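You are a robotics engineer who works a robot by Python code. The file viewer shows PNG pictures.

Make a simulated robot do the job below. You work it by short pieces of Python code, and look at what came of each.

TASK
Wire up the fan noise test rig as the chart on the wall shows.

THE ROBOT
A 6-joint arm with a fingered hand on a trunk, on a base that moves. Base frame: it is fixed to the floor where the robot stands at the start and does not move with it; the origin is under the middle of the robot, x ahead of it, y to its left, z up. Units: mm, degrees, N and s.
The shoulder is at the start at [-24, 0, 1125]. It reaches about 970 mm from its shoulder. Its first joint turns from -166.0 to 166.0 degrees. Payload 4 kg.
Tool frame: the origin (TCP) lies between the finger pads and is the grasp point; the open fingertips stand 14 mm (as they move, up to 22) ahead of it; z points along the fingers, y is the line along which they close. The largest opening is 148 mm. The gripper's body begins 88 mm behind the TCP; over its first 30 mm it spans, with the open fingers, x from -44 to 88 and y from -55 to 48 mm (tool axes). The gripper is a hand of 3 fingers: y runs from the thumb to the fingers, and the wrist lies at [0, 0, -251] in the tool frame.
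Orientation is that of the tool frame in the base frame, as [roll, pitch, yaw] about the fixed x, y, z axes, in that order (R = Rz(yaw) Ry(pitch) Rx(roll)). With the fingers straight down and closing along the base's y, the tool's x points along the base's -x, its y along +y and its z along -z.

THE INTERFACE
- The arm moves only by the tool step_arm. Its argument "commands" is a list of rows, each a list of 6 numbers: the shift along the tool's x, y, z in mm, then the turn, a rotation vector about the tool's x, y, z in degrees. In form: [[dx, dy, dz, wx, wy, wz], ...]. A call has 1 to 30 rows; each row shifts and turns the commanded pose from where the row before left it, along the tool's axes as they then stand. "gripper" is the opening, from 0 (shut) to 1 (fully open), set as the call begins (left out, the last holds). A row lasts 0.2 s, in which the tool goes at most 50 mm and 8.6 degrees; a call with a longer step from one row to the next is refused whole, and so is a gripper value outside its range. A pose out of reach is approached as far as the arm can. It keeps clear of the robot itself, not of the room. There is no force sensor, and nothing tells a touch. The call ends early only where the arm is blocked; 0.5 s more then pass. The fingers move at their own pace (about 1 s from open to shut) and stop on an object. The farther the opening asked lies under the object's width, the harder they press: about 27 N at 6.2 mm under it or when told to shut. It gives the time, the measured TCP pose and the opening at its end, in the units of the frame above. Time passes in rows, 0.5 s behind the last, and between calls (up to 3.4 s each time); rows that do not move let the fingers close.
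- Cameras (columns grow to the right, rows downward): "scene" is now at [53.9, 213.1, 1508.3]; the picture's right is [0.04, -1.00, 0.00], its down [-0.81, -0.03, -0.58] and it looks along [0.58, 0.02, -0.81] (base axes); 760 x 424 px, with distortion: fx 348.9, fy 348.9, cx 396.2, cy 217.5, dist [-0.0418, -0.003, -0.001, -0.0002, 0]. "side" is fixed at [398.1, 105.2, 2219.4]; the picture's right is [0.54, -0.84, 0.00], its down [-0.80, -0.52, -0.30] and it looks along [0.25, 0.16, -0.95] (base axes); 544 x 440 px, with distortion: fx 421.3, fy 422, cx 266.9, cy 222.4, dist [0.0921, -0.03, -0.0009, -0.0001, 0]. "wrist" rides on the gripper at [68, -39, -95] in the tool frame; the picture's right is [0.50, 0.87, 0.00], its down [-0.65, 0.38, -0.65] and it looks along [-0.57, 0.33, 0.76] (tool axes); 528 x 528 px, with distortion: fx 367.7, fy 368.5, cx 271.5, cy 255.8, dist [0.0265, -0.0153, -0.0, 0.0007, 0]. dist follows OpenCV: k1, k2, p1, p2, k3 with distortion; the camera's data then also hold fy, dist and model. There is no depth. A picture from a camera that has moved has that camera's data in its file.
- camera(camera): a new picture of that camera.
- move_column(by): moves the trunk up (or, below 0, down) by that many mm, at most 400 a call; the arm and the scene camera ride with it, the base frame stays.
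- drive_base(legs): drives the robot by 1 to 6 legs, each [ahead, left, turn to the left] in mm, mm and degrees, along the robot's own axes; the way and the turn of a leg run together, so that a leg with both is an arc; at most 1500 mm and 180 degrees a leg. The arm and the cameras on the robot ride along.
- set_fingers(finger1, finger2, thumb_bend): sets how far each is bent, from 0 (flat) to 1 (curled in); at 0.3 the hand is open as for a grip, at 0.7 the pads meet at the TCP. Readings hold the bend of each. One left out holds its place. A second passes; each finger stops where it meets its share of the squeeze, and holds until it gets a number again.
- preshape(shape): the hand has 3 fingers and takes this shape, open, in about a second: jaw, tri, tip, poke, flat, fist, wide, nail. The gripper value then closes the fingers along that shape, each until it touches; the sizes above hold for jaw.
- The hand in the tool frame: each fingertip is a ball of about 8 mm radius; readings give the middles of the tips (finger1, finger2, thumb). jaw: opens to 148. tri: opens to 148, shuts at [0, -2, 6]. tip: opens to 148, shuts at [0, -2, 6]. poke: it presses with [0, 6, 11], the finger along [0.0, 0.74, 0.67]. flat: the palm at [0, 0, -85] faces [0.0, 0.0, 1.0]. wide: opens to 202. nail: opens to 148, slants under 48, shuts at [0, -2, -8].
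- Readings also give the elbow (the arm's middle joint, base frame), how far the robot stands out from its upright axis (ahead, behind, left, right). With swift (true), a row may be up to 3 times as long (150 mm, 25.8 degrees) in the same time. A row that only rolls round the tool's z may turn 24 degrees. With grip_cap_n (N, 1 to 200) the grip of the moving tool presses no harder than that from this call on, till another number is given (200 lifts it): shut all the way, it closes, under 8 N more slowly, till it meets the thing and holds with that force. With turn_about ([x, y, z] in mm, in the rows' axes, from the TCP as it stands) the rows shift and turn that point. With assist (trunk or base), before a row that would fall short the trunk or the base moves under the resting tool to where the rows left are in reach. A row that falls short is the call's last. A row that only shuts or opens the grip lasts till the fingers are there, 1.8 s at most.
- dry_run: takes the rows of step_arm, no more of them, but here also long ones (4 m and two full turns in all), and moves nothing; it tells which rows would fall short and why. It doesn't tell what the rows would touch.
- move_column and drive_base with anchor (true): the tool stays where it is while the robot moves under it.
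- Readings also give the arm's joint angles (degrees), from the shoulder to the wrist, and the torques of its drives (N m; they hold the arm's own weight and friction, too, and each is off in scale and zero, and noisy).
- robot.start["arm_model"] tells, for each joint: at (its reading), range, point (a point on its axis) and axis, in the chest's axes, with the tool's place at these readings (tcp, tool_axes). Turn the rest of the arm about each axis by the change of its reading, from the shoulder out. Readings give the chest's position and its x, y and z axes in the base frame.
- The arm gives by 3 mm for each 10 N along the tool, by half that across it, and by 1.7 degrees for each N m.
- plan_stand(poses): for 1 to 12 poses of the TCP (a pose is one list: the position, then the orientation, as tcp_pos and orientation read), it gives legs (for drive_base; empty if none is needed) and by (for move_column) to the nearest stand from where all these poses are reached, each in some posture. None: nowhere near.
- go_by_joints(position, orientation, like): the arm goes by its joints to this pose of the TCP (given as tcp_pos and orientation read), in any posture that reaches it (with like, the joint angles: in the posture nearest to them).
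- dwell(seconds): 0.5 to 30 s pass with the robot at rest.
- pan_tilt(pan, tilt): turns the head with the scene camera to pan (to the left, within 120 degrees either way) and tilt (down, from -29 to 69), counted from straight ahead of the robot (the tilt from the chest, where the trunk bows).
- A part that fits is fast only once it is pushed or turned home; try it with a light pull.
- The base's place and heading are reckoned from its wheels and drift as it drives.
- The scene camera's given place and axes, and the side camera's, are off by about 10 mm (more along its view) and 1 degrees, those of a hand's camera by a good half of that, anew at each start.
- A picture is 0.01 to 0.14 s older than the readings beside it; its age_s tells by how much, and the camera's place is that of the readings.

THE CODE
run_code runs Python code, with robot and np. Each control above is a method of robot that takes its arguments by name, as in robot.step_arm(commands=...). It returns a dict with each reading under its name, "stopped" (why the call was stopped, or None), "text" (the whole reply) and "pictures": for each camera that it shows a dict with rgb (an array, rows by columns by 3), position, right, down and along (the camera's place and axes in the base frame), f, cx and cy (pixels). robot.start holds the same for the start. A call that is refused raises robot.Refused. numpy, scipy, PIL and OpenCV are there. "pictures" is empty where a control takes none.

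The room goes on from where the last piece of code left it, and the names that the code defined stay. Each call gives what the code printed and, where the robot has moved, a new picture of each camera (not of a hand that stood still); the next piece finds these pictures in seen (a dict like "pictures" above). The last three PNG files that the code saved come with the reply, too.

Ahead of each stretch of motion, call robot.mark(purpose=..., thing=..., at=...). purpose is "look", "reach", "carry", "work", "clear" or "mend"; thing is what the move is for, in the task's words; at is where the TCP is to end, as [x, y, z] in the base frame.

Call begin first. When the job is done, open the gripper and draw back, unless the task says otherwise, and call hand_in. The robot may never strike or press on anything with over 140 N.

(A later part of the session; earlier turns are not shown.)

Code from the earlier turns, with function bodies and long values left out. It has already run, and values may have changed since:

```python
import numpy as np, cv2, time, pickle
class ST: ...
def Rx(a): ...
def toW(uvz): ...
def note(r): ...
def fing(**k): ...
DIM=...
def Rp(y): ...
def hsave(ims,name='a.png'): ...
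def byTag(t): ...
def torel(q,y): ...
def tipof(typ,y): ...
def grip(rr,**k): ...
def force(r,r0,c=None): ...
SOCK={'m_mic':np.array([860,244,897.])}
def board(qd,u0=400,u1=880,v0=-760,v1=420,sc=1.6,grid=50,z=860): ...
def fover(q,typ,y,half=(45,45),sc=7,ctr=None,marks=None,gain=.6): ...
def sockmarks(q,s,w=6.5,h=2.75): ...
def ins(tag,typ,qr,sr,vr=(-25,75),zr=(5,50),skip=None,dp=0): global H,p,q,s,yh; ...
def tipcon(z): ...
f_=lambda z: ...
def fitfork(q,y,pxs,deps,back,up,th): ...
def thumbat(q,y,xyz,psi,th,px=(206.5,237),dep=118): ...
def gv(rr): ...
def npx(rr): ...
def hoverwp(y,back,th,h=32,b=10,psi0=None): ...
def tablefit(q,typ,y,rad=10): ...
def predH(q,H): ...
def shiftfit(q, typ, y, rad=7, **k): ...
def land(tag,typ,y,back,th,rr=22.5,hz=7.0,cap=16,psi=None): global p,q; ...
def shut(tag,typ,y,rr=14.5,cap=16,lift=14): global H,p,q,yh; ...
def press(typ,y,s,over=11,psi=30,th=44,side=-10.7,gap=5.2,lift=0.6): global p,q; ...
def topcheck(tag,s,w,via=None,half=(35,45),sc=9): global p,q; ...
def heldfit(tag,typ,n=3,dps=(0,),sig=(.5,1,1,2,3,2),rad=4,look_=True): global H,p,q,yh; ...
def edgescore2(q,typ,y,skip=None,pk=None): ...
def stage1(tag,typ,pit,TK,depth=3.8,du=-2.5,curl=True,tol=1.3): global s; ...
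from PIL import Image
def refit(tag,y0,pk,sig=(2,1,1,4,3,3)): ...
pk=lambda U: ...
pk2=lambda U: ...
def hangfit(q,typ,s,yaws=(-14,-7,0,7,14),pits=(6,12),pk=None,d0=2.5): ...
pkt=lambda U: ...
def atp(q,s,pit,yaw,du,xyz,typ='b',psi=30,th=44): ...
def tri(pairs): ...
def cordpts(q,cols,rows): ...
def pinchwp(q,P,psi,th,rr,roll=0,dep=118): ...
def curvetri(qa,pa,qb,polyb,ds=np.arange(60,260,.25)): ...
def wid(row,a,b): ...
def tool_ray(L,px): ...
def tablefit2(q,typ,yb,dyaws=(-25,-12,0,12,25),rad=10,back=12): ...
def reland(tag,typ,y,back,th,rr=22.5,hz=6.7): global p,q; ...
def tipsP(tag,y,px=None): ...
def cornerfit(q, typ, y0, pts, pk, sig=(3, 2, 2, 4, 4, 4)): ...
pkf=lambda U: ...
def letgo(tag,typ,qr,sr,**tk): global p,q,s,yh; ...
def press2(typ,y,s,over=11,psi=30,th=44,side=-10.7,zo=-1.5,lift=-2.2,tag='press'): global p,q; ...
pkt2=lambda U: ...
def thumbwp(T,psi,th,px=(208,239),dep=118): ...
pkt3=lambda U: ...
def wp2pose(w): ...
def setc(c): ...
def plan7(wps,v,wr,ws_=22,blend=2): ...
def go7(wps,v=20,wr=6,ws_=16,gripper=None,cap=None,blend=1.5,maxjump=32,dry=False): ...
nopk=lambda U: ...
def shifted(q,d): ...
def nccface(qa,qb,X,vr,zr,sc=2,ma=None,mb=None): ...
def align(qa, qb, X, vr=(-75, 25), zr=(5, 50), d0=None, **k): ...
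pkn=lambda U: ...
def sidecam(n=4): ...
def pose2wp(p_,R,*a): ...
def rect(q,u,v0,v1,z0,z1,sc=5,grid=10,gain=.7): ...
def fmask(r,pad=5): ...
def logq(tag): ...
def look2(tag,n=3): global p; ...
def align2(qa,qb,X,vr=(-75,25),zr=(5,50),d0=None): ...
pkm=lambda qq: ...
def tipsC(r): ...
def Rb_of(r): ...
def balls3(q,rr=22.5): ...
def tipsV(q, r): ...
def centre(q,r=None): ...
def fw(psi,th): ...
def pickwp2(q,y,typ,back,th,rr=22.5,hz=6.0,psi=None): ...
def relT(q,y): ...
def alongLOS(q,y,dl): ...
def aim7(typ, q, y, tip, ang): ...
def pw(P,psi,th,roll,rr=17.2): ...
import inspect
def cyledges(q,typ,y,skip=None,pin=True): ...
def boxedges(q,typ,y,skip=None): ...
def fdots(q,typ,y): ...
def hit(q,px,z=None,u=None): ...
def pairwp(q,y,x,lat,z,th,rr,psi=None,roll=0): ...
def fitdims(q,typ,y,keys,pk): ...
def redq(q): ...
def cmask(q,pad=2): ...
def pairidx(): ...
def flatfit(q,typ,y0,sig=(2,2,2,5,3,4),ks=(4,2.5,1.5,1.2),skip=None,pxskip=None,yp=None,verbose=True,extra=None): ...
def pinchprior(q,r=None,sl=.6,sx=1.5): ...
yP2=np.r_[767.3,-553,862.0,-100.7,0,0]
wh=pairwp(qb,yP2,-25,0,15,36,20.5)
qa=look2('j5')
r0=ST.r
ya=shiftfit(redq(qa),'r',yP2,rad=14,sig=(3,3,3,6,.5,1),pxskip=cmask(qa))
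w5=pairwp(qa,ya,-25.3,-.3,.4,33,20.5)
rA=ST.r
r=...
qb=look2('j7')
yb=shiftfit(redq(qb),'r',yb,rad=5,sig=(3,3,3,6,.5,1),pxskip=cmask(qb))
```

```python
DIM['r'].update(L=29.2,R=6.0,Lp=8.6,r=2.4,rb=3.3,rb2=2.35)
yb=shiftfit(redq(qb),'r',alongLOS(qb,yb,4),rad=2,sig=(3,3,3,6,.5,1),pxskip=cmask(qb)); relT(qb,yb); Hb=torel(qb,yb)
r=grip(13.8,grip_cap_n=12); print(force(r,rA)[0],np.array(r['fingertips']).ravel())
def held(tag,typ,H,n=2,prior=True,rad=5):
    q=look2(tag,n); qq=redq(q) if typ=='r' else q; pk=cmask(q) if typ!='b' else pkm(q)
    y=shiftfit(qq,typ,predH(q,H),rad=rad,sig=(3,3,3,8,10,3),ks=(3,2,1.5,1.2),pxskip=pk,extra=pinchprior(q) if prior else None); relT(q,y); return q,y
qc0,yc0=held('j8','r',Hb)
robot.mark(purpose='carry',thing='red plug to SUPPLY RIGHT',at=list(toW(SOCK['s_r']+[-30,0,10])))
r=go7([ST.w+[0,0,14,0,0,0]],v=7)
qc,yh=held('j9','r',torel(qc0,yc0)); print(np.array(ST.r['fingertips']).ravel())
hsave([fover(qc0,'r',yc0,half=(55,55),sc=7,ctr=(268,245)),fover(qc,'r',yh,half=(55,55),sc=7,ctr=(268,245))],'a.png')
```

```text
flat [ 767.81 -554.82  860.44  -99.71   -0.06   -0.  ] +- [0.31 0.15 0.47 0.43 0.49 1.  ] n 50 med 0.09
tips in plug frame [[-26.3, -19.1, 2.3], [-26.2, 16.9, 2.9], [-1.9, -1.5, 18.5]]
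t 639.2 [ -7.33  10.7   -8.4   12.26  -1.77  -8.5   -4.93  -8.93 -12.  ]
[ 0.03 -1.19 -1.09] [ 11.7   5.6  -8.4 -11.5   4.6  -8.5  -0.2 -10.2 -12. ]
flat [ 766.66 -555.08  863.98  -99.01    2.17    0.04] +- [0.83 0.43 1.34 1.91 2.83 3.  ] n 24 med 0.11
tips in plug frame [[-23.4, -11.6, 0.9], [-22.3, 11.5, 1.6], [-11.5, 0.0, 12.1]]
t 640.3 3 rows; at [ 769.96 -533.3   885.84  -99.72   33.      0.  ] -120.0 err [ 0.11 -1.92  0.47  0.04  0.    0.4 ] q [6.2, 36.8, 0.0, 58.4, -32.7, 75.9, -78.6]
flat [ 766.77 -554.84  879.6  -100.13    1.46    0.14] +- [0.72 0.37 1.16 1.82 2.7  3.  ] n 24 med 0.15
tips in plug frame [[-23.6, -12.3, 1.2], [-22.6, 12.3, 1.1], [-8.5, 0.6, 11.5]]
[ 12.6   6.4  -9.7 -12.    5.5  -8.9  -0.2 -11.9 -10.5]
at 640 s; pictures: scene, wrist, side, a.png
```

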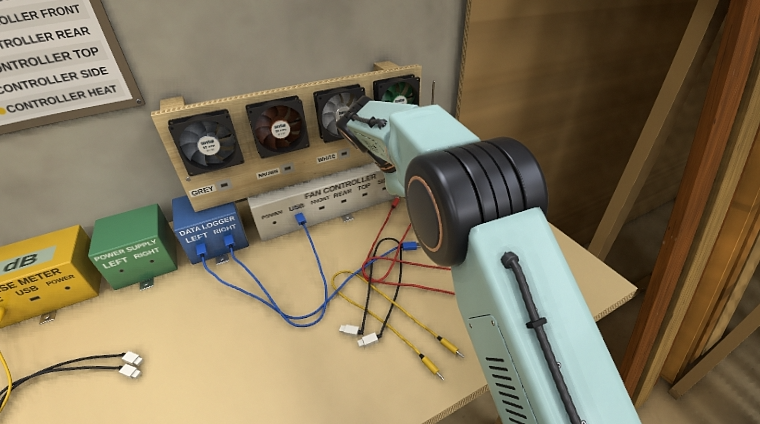

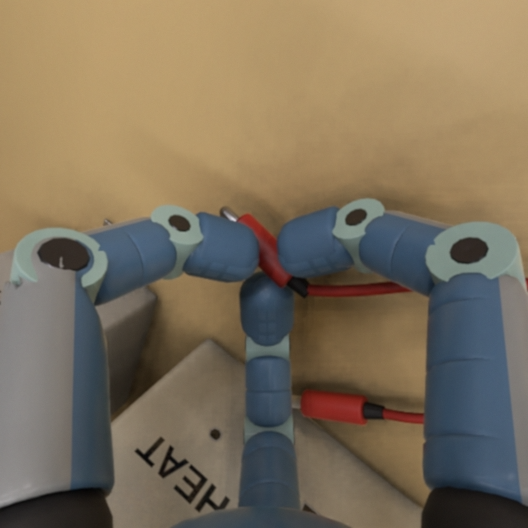

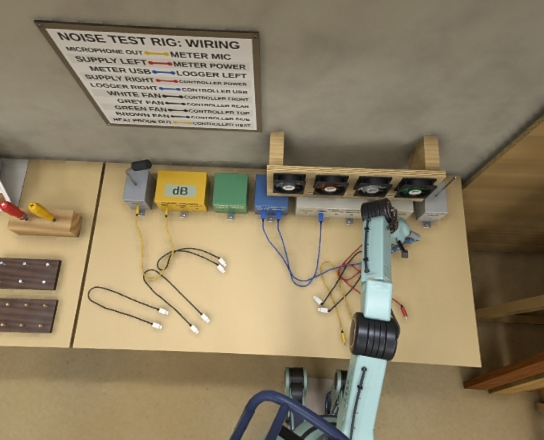

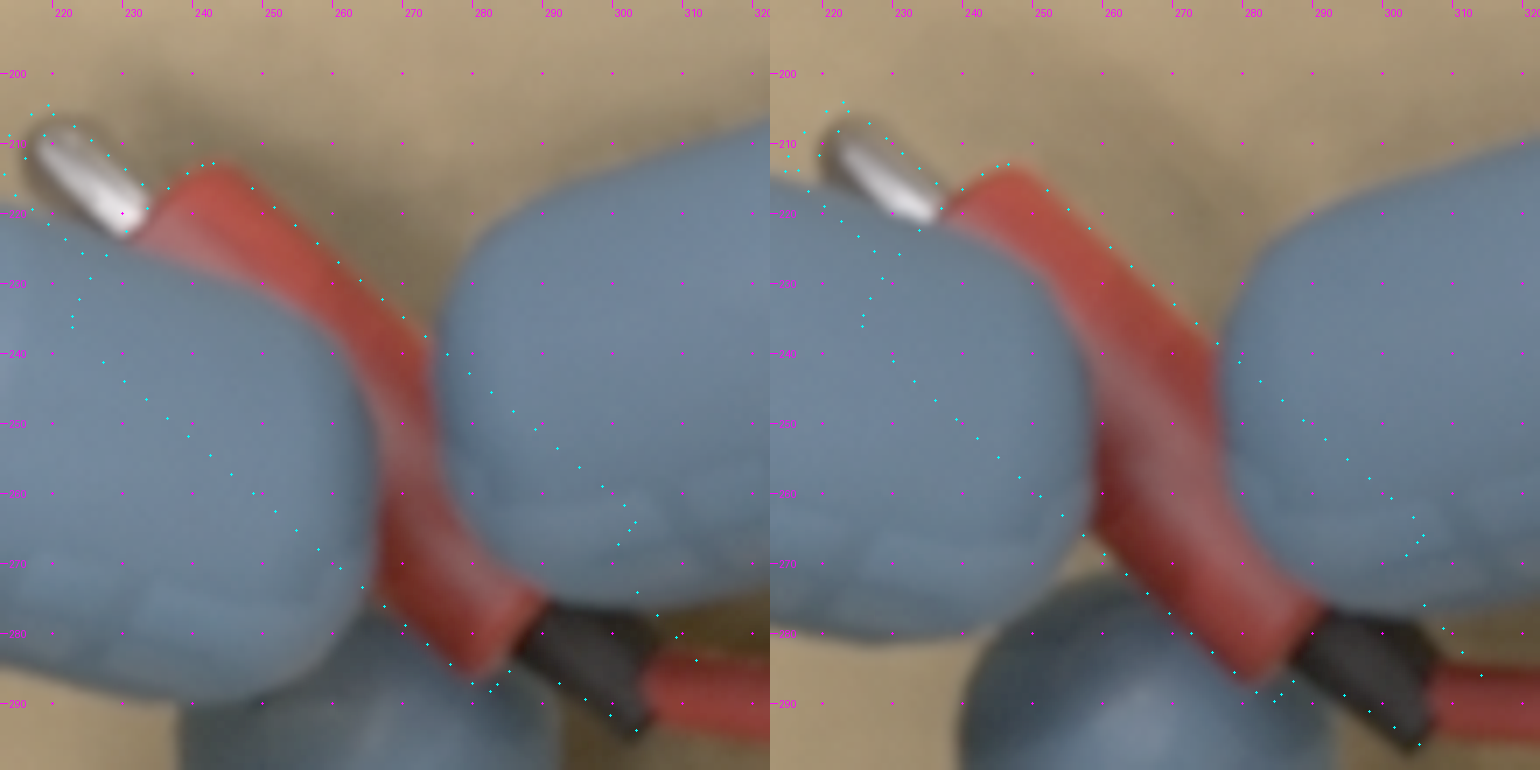

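```python
r=robot.dwell(seconds=2); note(r); print(r['text'][:900])
qc2,yh2=held('j10','r',torel(qc,yh)); print(np.array(ST.r['fingertips']).ravel())
hsave([fover(qc,'r',yh,half=(55,55),sc=7,ctr=(268,245)),fover(qc2,'r',yh2,half=(55,55),sc=7,ctr=(268,245))],'a.png')
```

```text
time: 642.3
tcp_pos: [937.1, -69.8, 879.3]
orientation: [-147.0, 0.4, -158.9]
width: 12.9
shape: nail
bend: [0.73, 0.73, 0.61]
fingertips: [[11.8, 5.5, -10.6], [-11.9, 4.7, -10.4], [0.5, -11.0, -11.2]]
joint angles: [6.2, 36.8, 0.0, 58.4, -32.7, 75.8, -78.6]
joint torques: [0.57, -23.54, 0.58, -7.51, -0.42, -0.07, -0.06]
elbow: [572.1, -74.9, 1157.7]
trunk travel left (down, up): [-96.0, 221.0]
robot x, y, heading: [316.2, -185.0, 29.4]
stands out: [665.0, 317.0, 362.0, 260.0]
chest position: [265.2, -217.3, 951.0]
chest axes: [[0.8506, 0.4787, -0.2177], [-0.4904, 0.8715, 0.0], [0.1897, 0.1068, 0.976]]
head pan, tilt: [-28.0, 39.9]
flat [ 766.27 -555.23  879.84 -100.64    0.28    0.12] +- [0.78 0.47 1.27 1.8  2.59 3.  ] n 28 med 0.17
tips in plug frame [[-23.8, -11.1, 1.4], [-23.4, 12.6, 1.8], [-10.4, 0.3, 10.9]]
[ 11.8   5.5 -10.6 -11.9   4.7 -10.4   0.5 -11.  -11.2]
at 642 s; pictures: scene, wrist, side, a.png
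```

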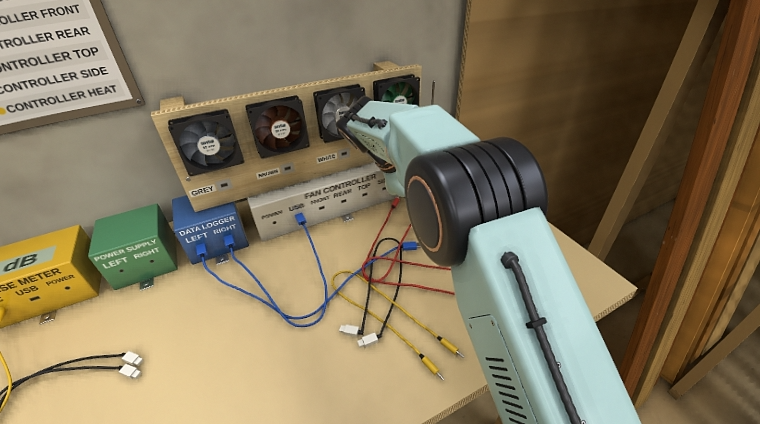

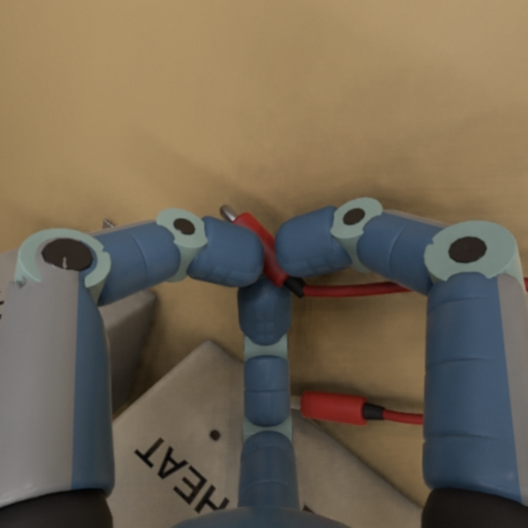

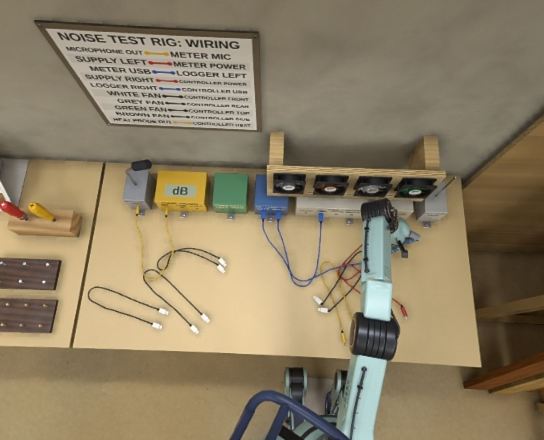

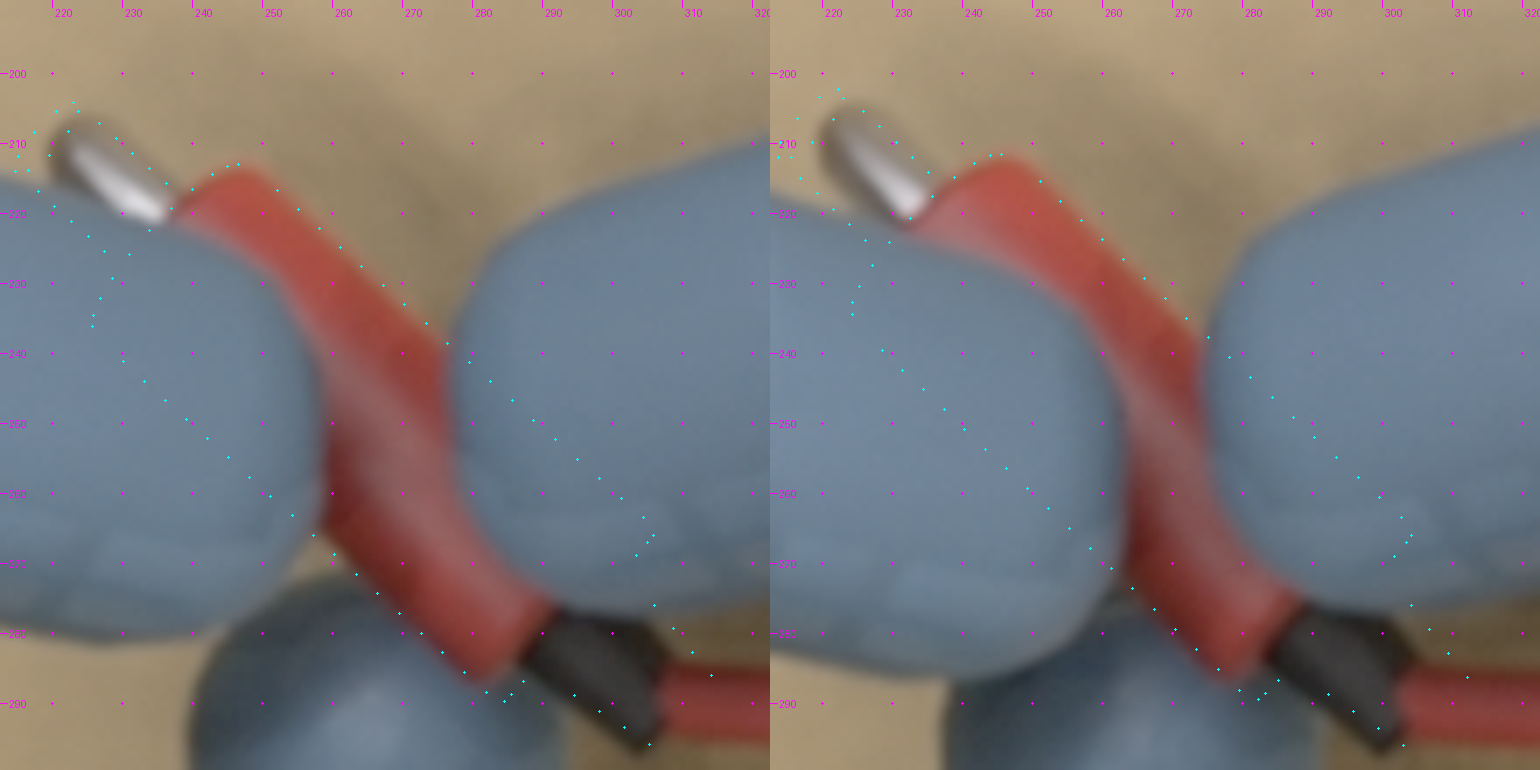

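```python
for (L_,R_) in ((29.2,6.0),(28.2,5.75),(27.5,5.6)):
    DIM['r'].update(L=L_,R=R_,Lp=8.4*L_/28.2)
    for tag,qq,yy in (('j9',qc,yh),('j10',qc2,yh2)):
        rr_=byTag(tag)['r']
        y_=flatfit(redq(qq),'r',yy,sig=(5,5,5,8,10,1),ks=(3,2,1.5,1.2),pxskip=cmask(qq),extra=pinchprior(qq,rr_,sl=50,sx=1.5),verbose=False)
        print(L_,tag,y_,np.round((tipsV(qq,rr_)-y_[:3])@Rp(y_),1).tolist())
DIM['r'].update(L=28.2,R=5.75,Lp=8.4)
y_=flatfit(redq(qc2),'r',yh2,sig=(5,5,5,8,10,1),ks=(3,2,1.5,1.2),pxskip=cmask(qc2),extra=pinchprior(qc2,sl=1.0)); relT(qc2,y_)
hsave([fover(qc2,'r',y_,half=(55,55),sc=7,ctr=(268,245))],'a.png')
```

```text
29.2 j9 [ 766.71 -554.86  879.39 -100.86    0.25    0.14] [[-23.5, -12.5, 0.9], [-22.8, 12.1, 0.8], [-8.8, 0.5, 11.5]]
29.2 j10 [ 765.45 -554.57  881.17 -100.14   -0.2     0.12] [[-23.4, -10.0, -0.1], [-22.8, 13.7, 0.3], [-10.0, 1.4, 9.5]]
28.2 j9 [ 765.28 -553.95  881.39 -100.48   -0.69    0.14] [[-22.9, -10.8, -1.5], [-22.1, 13.8, -1.5], [-8.3, 2.2, 9.4]]
28.2 j10 [ 766.69 -555.5   878.18 -100.29   -4.7     0.12] [[-24.2, -11.4, 1.0], [-23.7, 12.3, 1.4], [-11.7, -0.0, 11.6]]
27.5 j9 [ 764.02 -553.13  883.23 -100.63   -0.71    0.14] [[-22.3, -9.5, -3.3], [-21.5, 15.2, -3.4], [-7.8, 3.5, 7.6]]
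27.5 j10 [ 765.24 -554.43  880.35 -100.09   -5.51    0.12] [[-23.3, -9.7, -1.4], [-22.7, 14.0, -1.0], [-10.8, 1.6, 9.3]]
flat [ 766.65 -555.53  878.31 -100.7    -3.46    0.12] +- [0.75 0.34 1.17 1.85 2.63 1.  ] n 26 med 0.18
tips in plug frame [[-24.2, -11.6, 1.4], [-23.8, 12.1, 1.8], [-11.4, -0.1, 11.7]]
at 642 s; pictures: a.png
```

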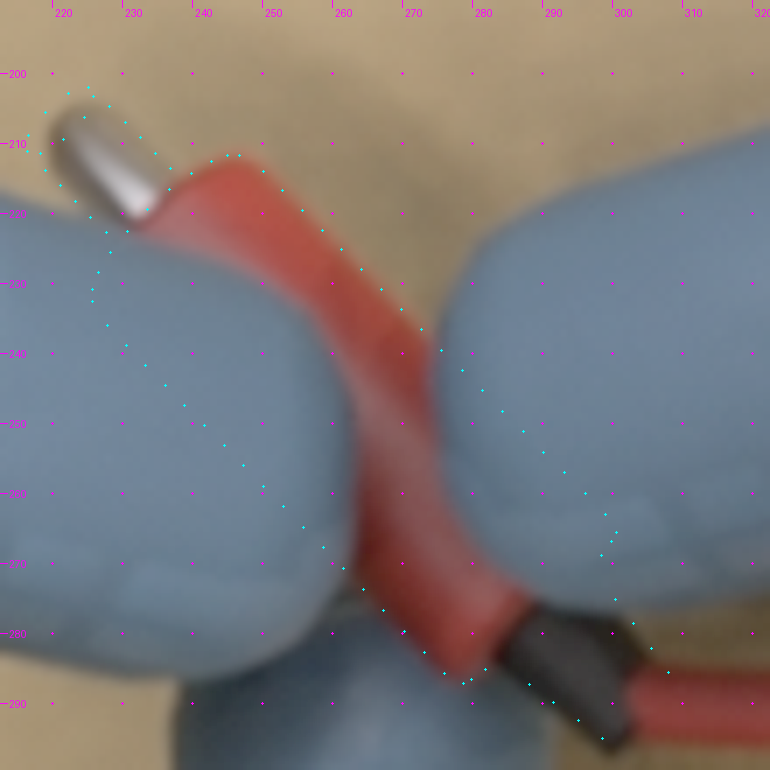

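```python
DIM['r'].update(L=28.6,R=5.85,Lp=8.3)
yh=flatfit(redq(qc2),'r',y_,sig=(5,5,5,8,10,1),ks=(2,1.5,1.2),pxskip=cmask(qc2),extra=pinchprior(qc2,sl=.8)); H=torel(qc2,yh)
sP=SOCK['s_r'].copy(); wa=aim7('r',qc2,yh,sP+[-12,0,0],(-.6,9,0)); print(wa)
path=[[758,-510,925,-92,34,0],[680,-350,970,-60,37,0],[625,-130,945,-25,40,0],[640,20,925,-6,43,0],wa+[-60,4,5,0,0,0],wa]
go7(path,v=[18,32,36,32,24,12],dry=True)
robot.mark(purpose='carry',thing='red plug to SUPPLY RIGHT',at=list(toW(wa[:3])))
r=go7(path,v=[18,34,38,34,26,12],wr=6,blend=2)
qd1,yh=held('j11','r',H,n=3); r0=ST.r; print(tipof('r',yh)-sP,np.array(ST.r['fingertips']).ravel())
hsave([Image.fromarray(qd1['rgb']).resize((1056,1056),Image.BICUBIC),fover(qd1,'r',yh,half=(60,60),sc=7,ctr=(250,225),marks=sockmarks(qd1,sP,3,3))],'a.png')
rect(qd1,sP[0],-40,70,855,950,sc=8).save('b.png')
```

```text
flat [ 766.93 -555.54  877.86 -100.13   -5.16    0.12] +- [0.8  0.46 1.28 1.83 2.56 1.  ] n 25 med 0.08
[817.98  12.   898.61  -0.13  46.76   0.23]
dry 31 0.0 7.1 [[6, 36, 60, -33, 76, -79], [1, 25, 73, -36, 70, -82], [-8, 12, 92, -42, 62, -83], [-20, 4, 104, -48, 59, -82], [-33, 2, 110, -55, 56, -79], [-45, 5, 111, -61, 53, -77], [-51, 12, 105, -65, 50, -79], [-49, 18, 98, -69, 44, -83], [-43, 24, 91, -71, 37, -89], [-40, 28, 84, -67, 35, -95], [-38, 32, 77, -63, 35, -101]] [ -38.   32.    0.   77.  -63.   35. -101.]
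t 648.8 30 rows; at [817.98  12.   898.61  -0.13  46.76   0.23] -120.00000000000001 err [-0.66 -1.09  0.2  -0.05 -0.26 -0.03] q [-37.6, 31.3, 0.0, 77.3, -62.3, 35.0, -102.0]
flat [843.24  11.32 894.18   0.29   4.54   0.23] +- [2.99 1.13 1.67 2.73 3.76 3.  ] n 4 med 0.22
tips in plug frame [[-22.7, -12.1, -2.9], [-23.5, 12.0, -3.3], [-8.0, -1.1, 10.7]]
[-5.69  4.26 -1.66] [ 11.6   6.3  -7.7 -12.5   7.3  -8.    0.5 -13.7  -8. ]
at 649 s; pictures: scene, wrist, side, a.png, b.png
```

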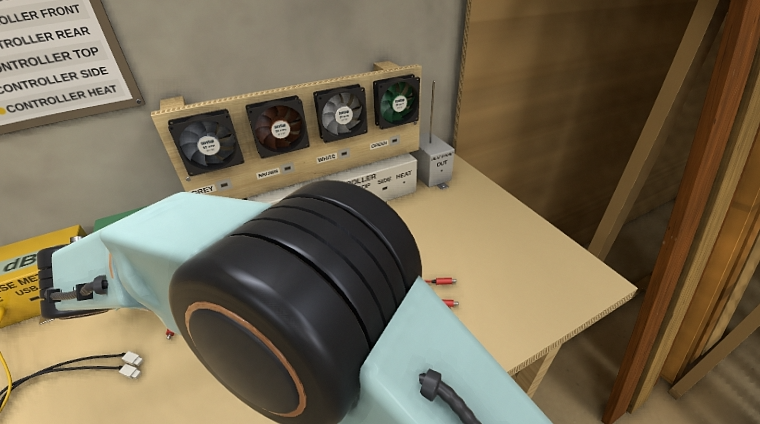

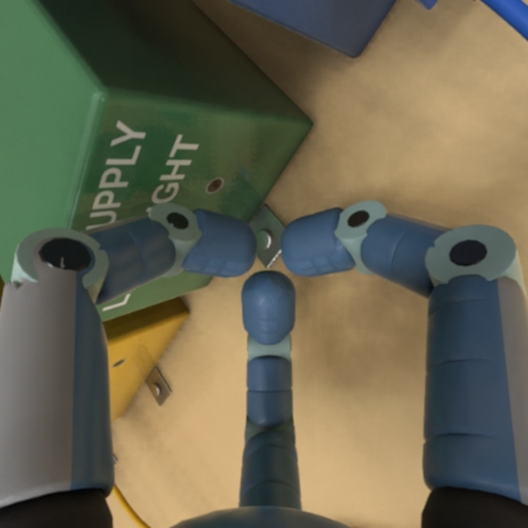

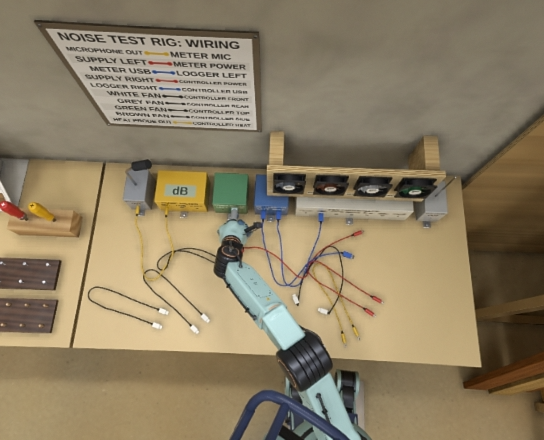

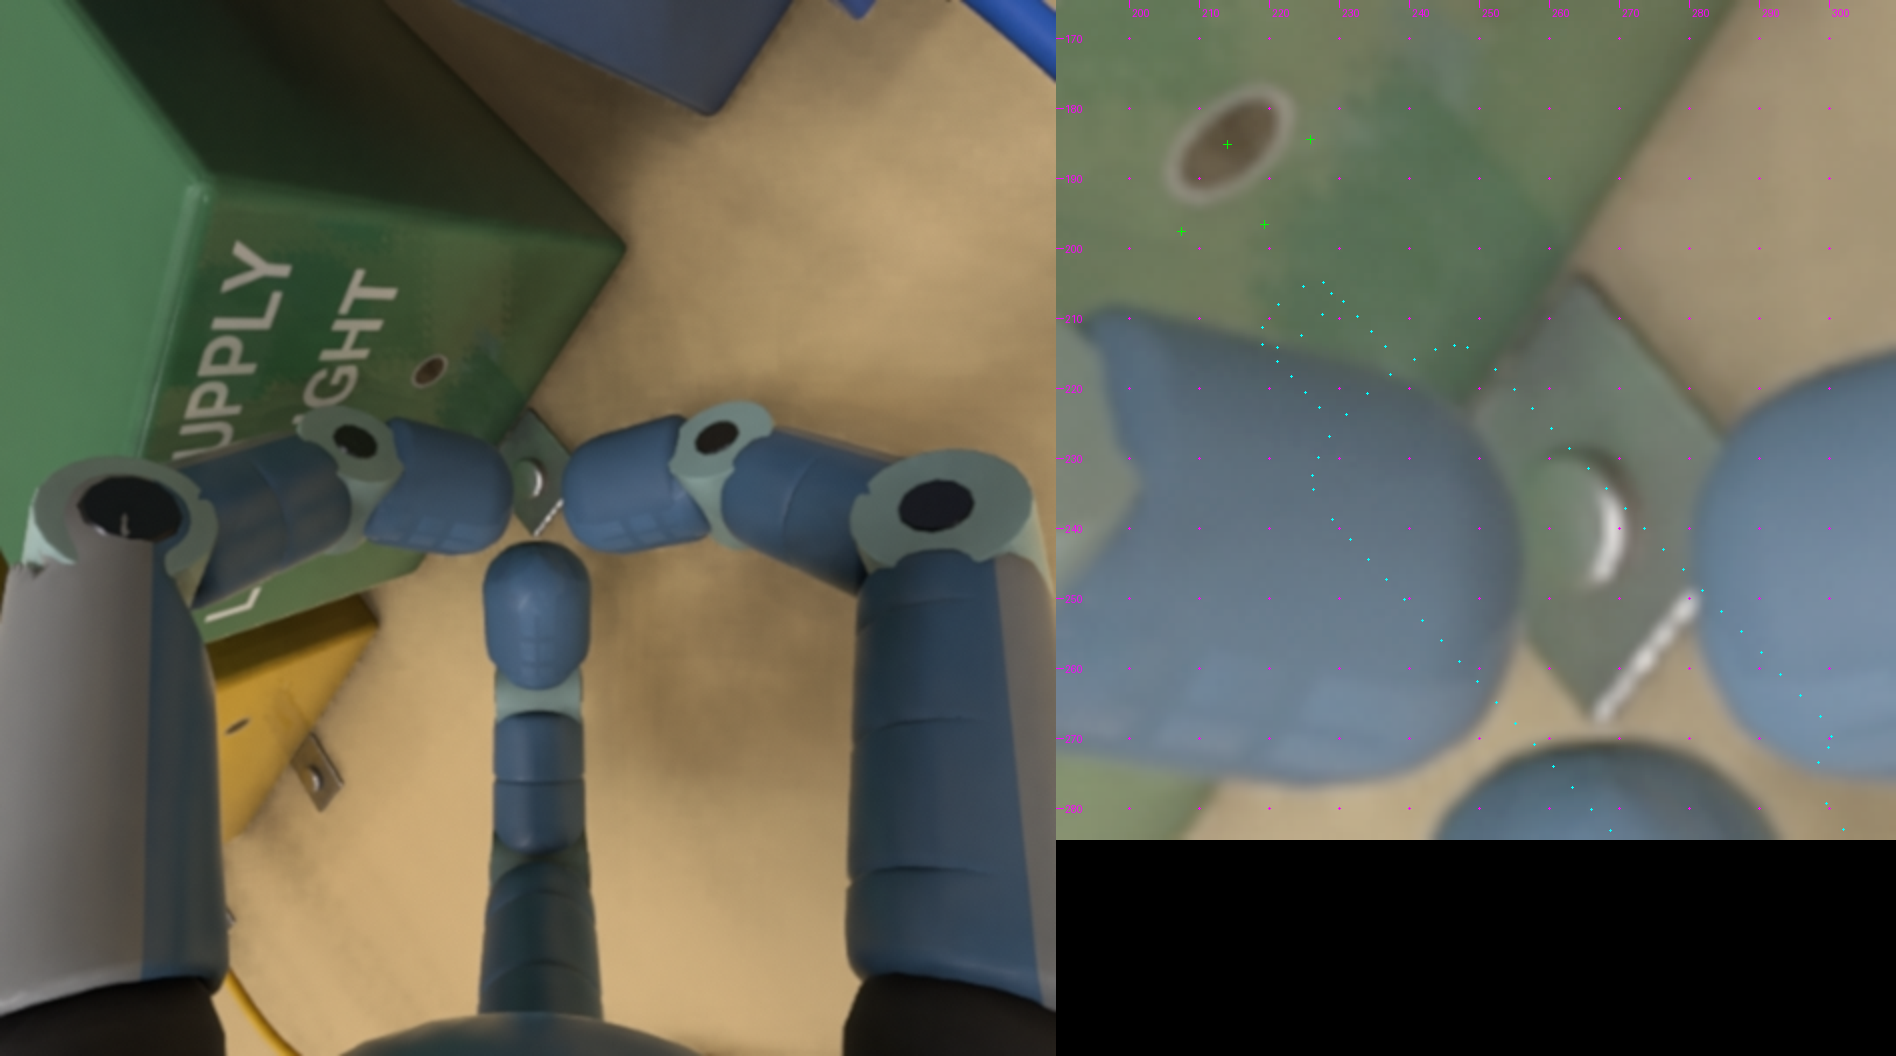

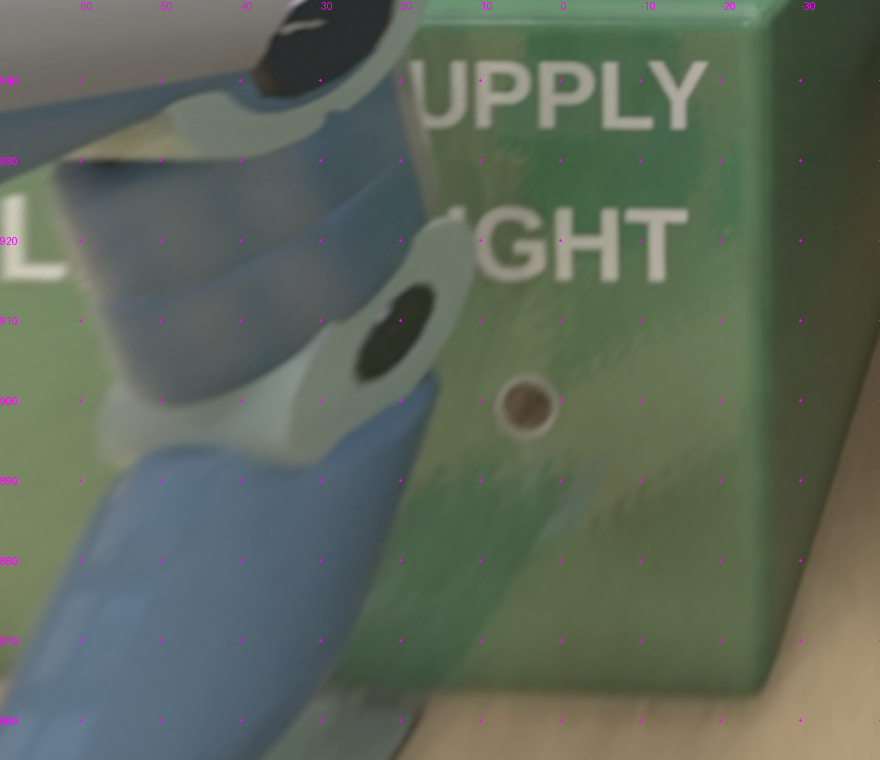

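```python
qSR=qd1
qd=sidecam(8); board(qd,420,880,-560,120,sc=2.7,grid=20).save('a.png')
for t in ('h3','h7','i1','j2','j8','j9','j10','j11'):
    rr_=byTag(t)['r']; print(t,rr_.get('width'),np.array(rr_['fingertips']).ravel())
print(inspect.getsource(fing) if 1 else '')
```

```text
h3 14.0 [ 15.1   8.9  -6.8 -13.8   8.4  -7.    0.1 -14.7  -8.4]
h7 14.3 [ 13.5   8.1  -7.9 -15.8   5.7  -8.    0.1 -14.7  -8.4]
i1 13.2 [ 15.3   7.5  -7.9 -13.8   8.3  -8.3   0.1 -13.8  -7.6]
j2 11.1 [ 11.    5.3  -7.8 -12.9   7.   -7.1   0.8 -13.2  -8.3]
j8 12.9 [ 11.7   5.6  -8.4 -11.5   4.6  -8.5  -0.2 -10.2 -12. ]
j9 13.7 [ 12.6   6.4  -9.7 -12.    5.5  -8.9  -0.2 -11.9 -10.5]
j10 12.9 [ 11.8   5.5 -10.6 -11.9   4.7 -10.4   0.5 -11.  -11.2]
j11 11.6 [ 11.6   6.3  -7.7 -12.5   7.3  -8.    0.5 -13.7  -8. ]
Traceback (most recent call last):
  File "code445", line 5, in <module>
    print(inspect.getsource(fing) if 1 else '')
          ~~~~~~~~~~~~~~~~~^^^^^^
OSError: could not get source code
at 649 s; pictures: a.png
```

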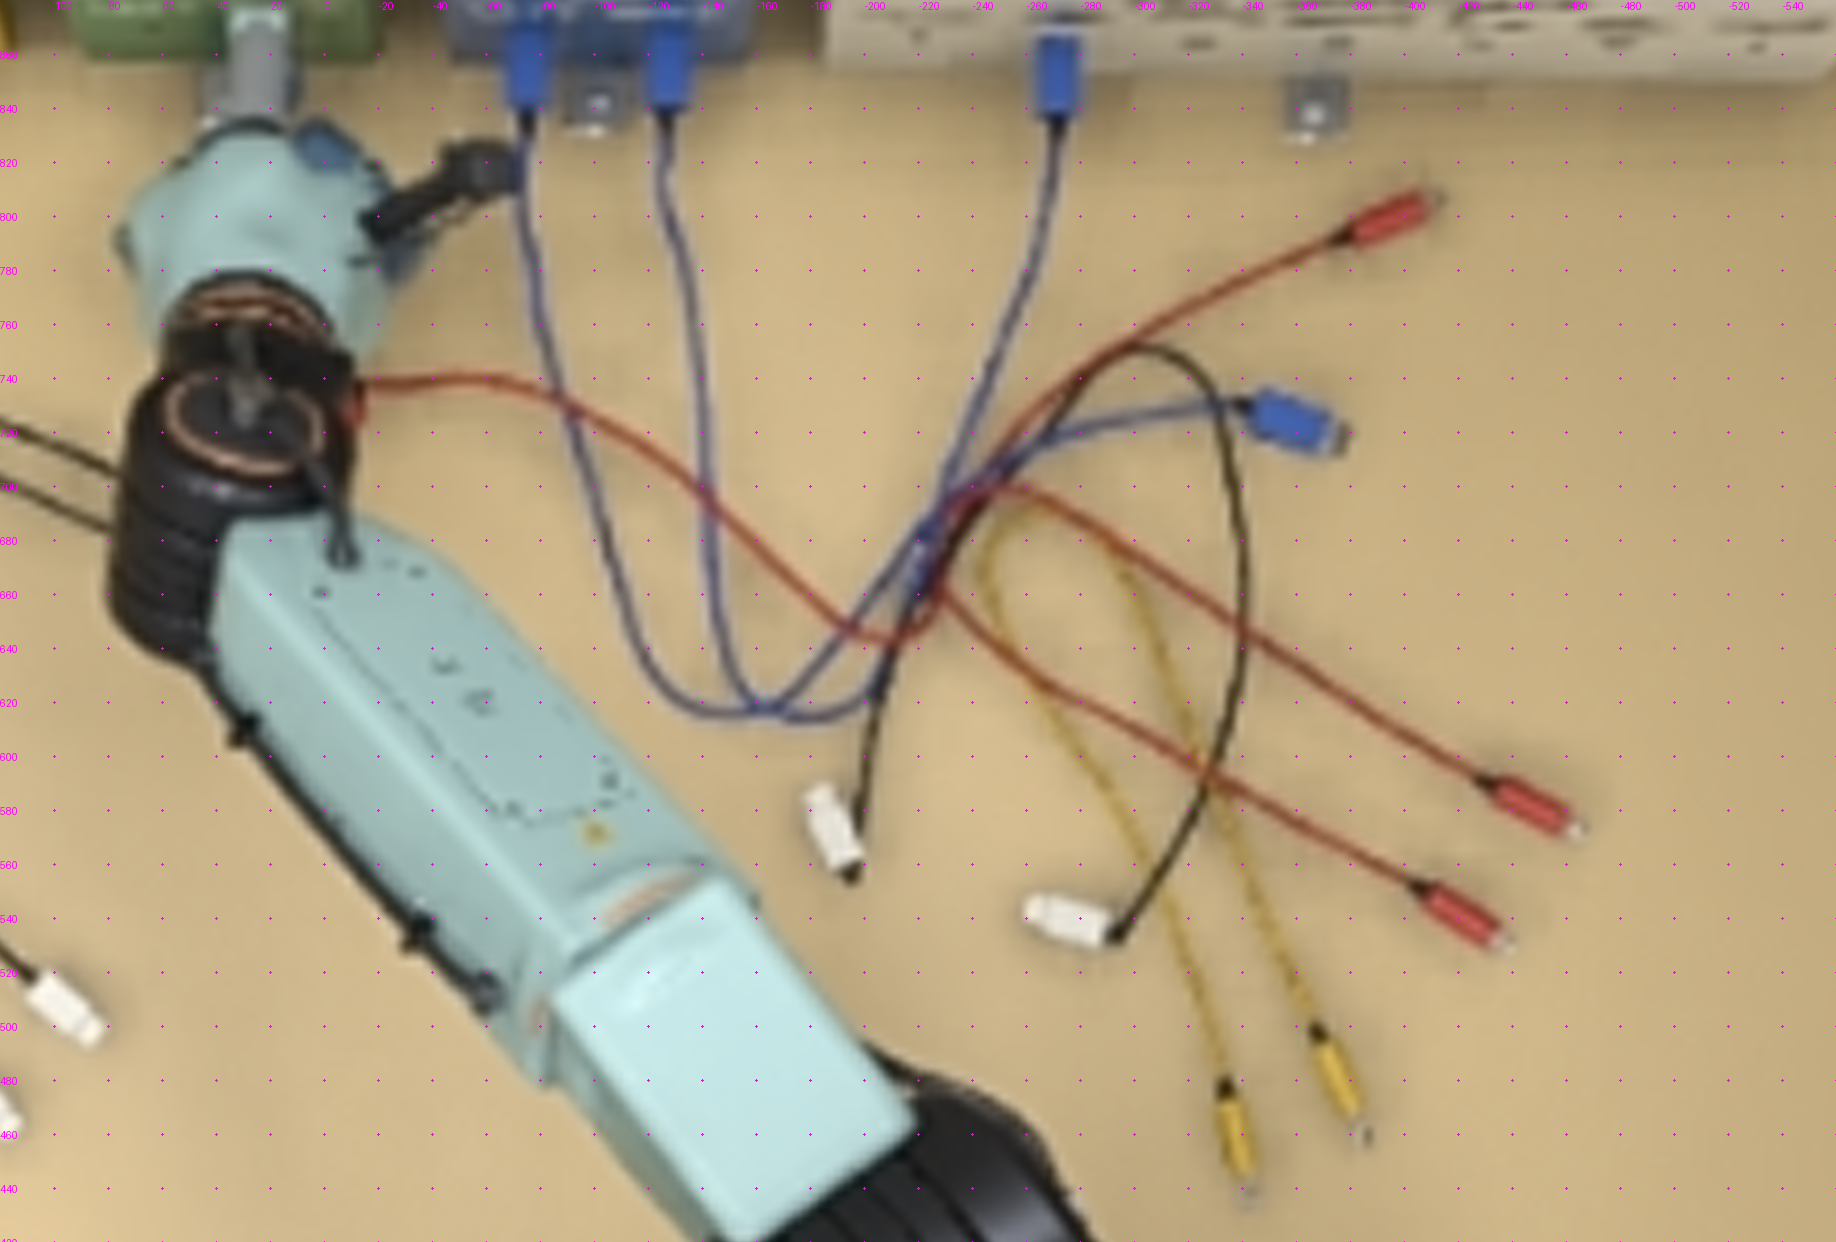

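```python
robot.mark(purpose='reach',thing='red cable plug',at=list(toW(np.array([795,-385,880.]))))
r=go7([ST.w+[-30,-8,28,0,0,0],[715,-150,955,-60,36,0]],v=[18,32],wr=7,gripper=gv(18.5))
qp=look2('k0',4)
hsave([Image.fromarray(qp['rgb']).resize((1056,1056),Image.BICUBIC)],'a.png')
board(qp,590,790,-380,-130,sc=6.5,grid=20,z=863).save('b.png')
qd=sidecam(6); board(qd,620,880,-160,120,sc=4,grid=20).save('c.png')
```

```text
t 651.9 13 rows; at [ 715. -150.  955.  -60.   36.   -0.] -120.00000000000003 err [ 0.28  0.15  0.28 -0.28 -0.1   0.1 ] q [-35.4, 23.7, 0.0, 75.6, -44.3, 77.8, -73.5]
at 652 s; pictures: scene, wrist, side, a.png, b.png, c.png
```

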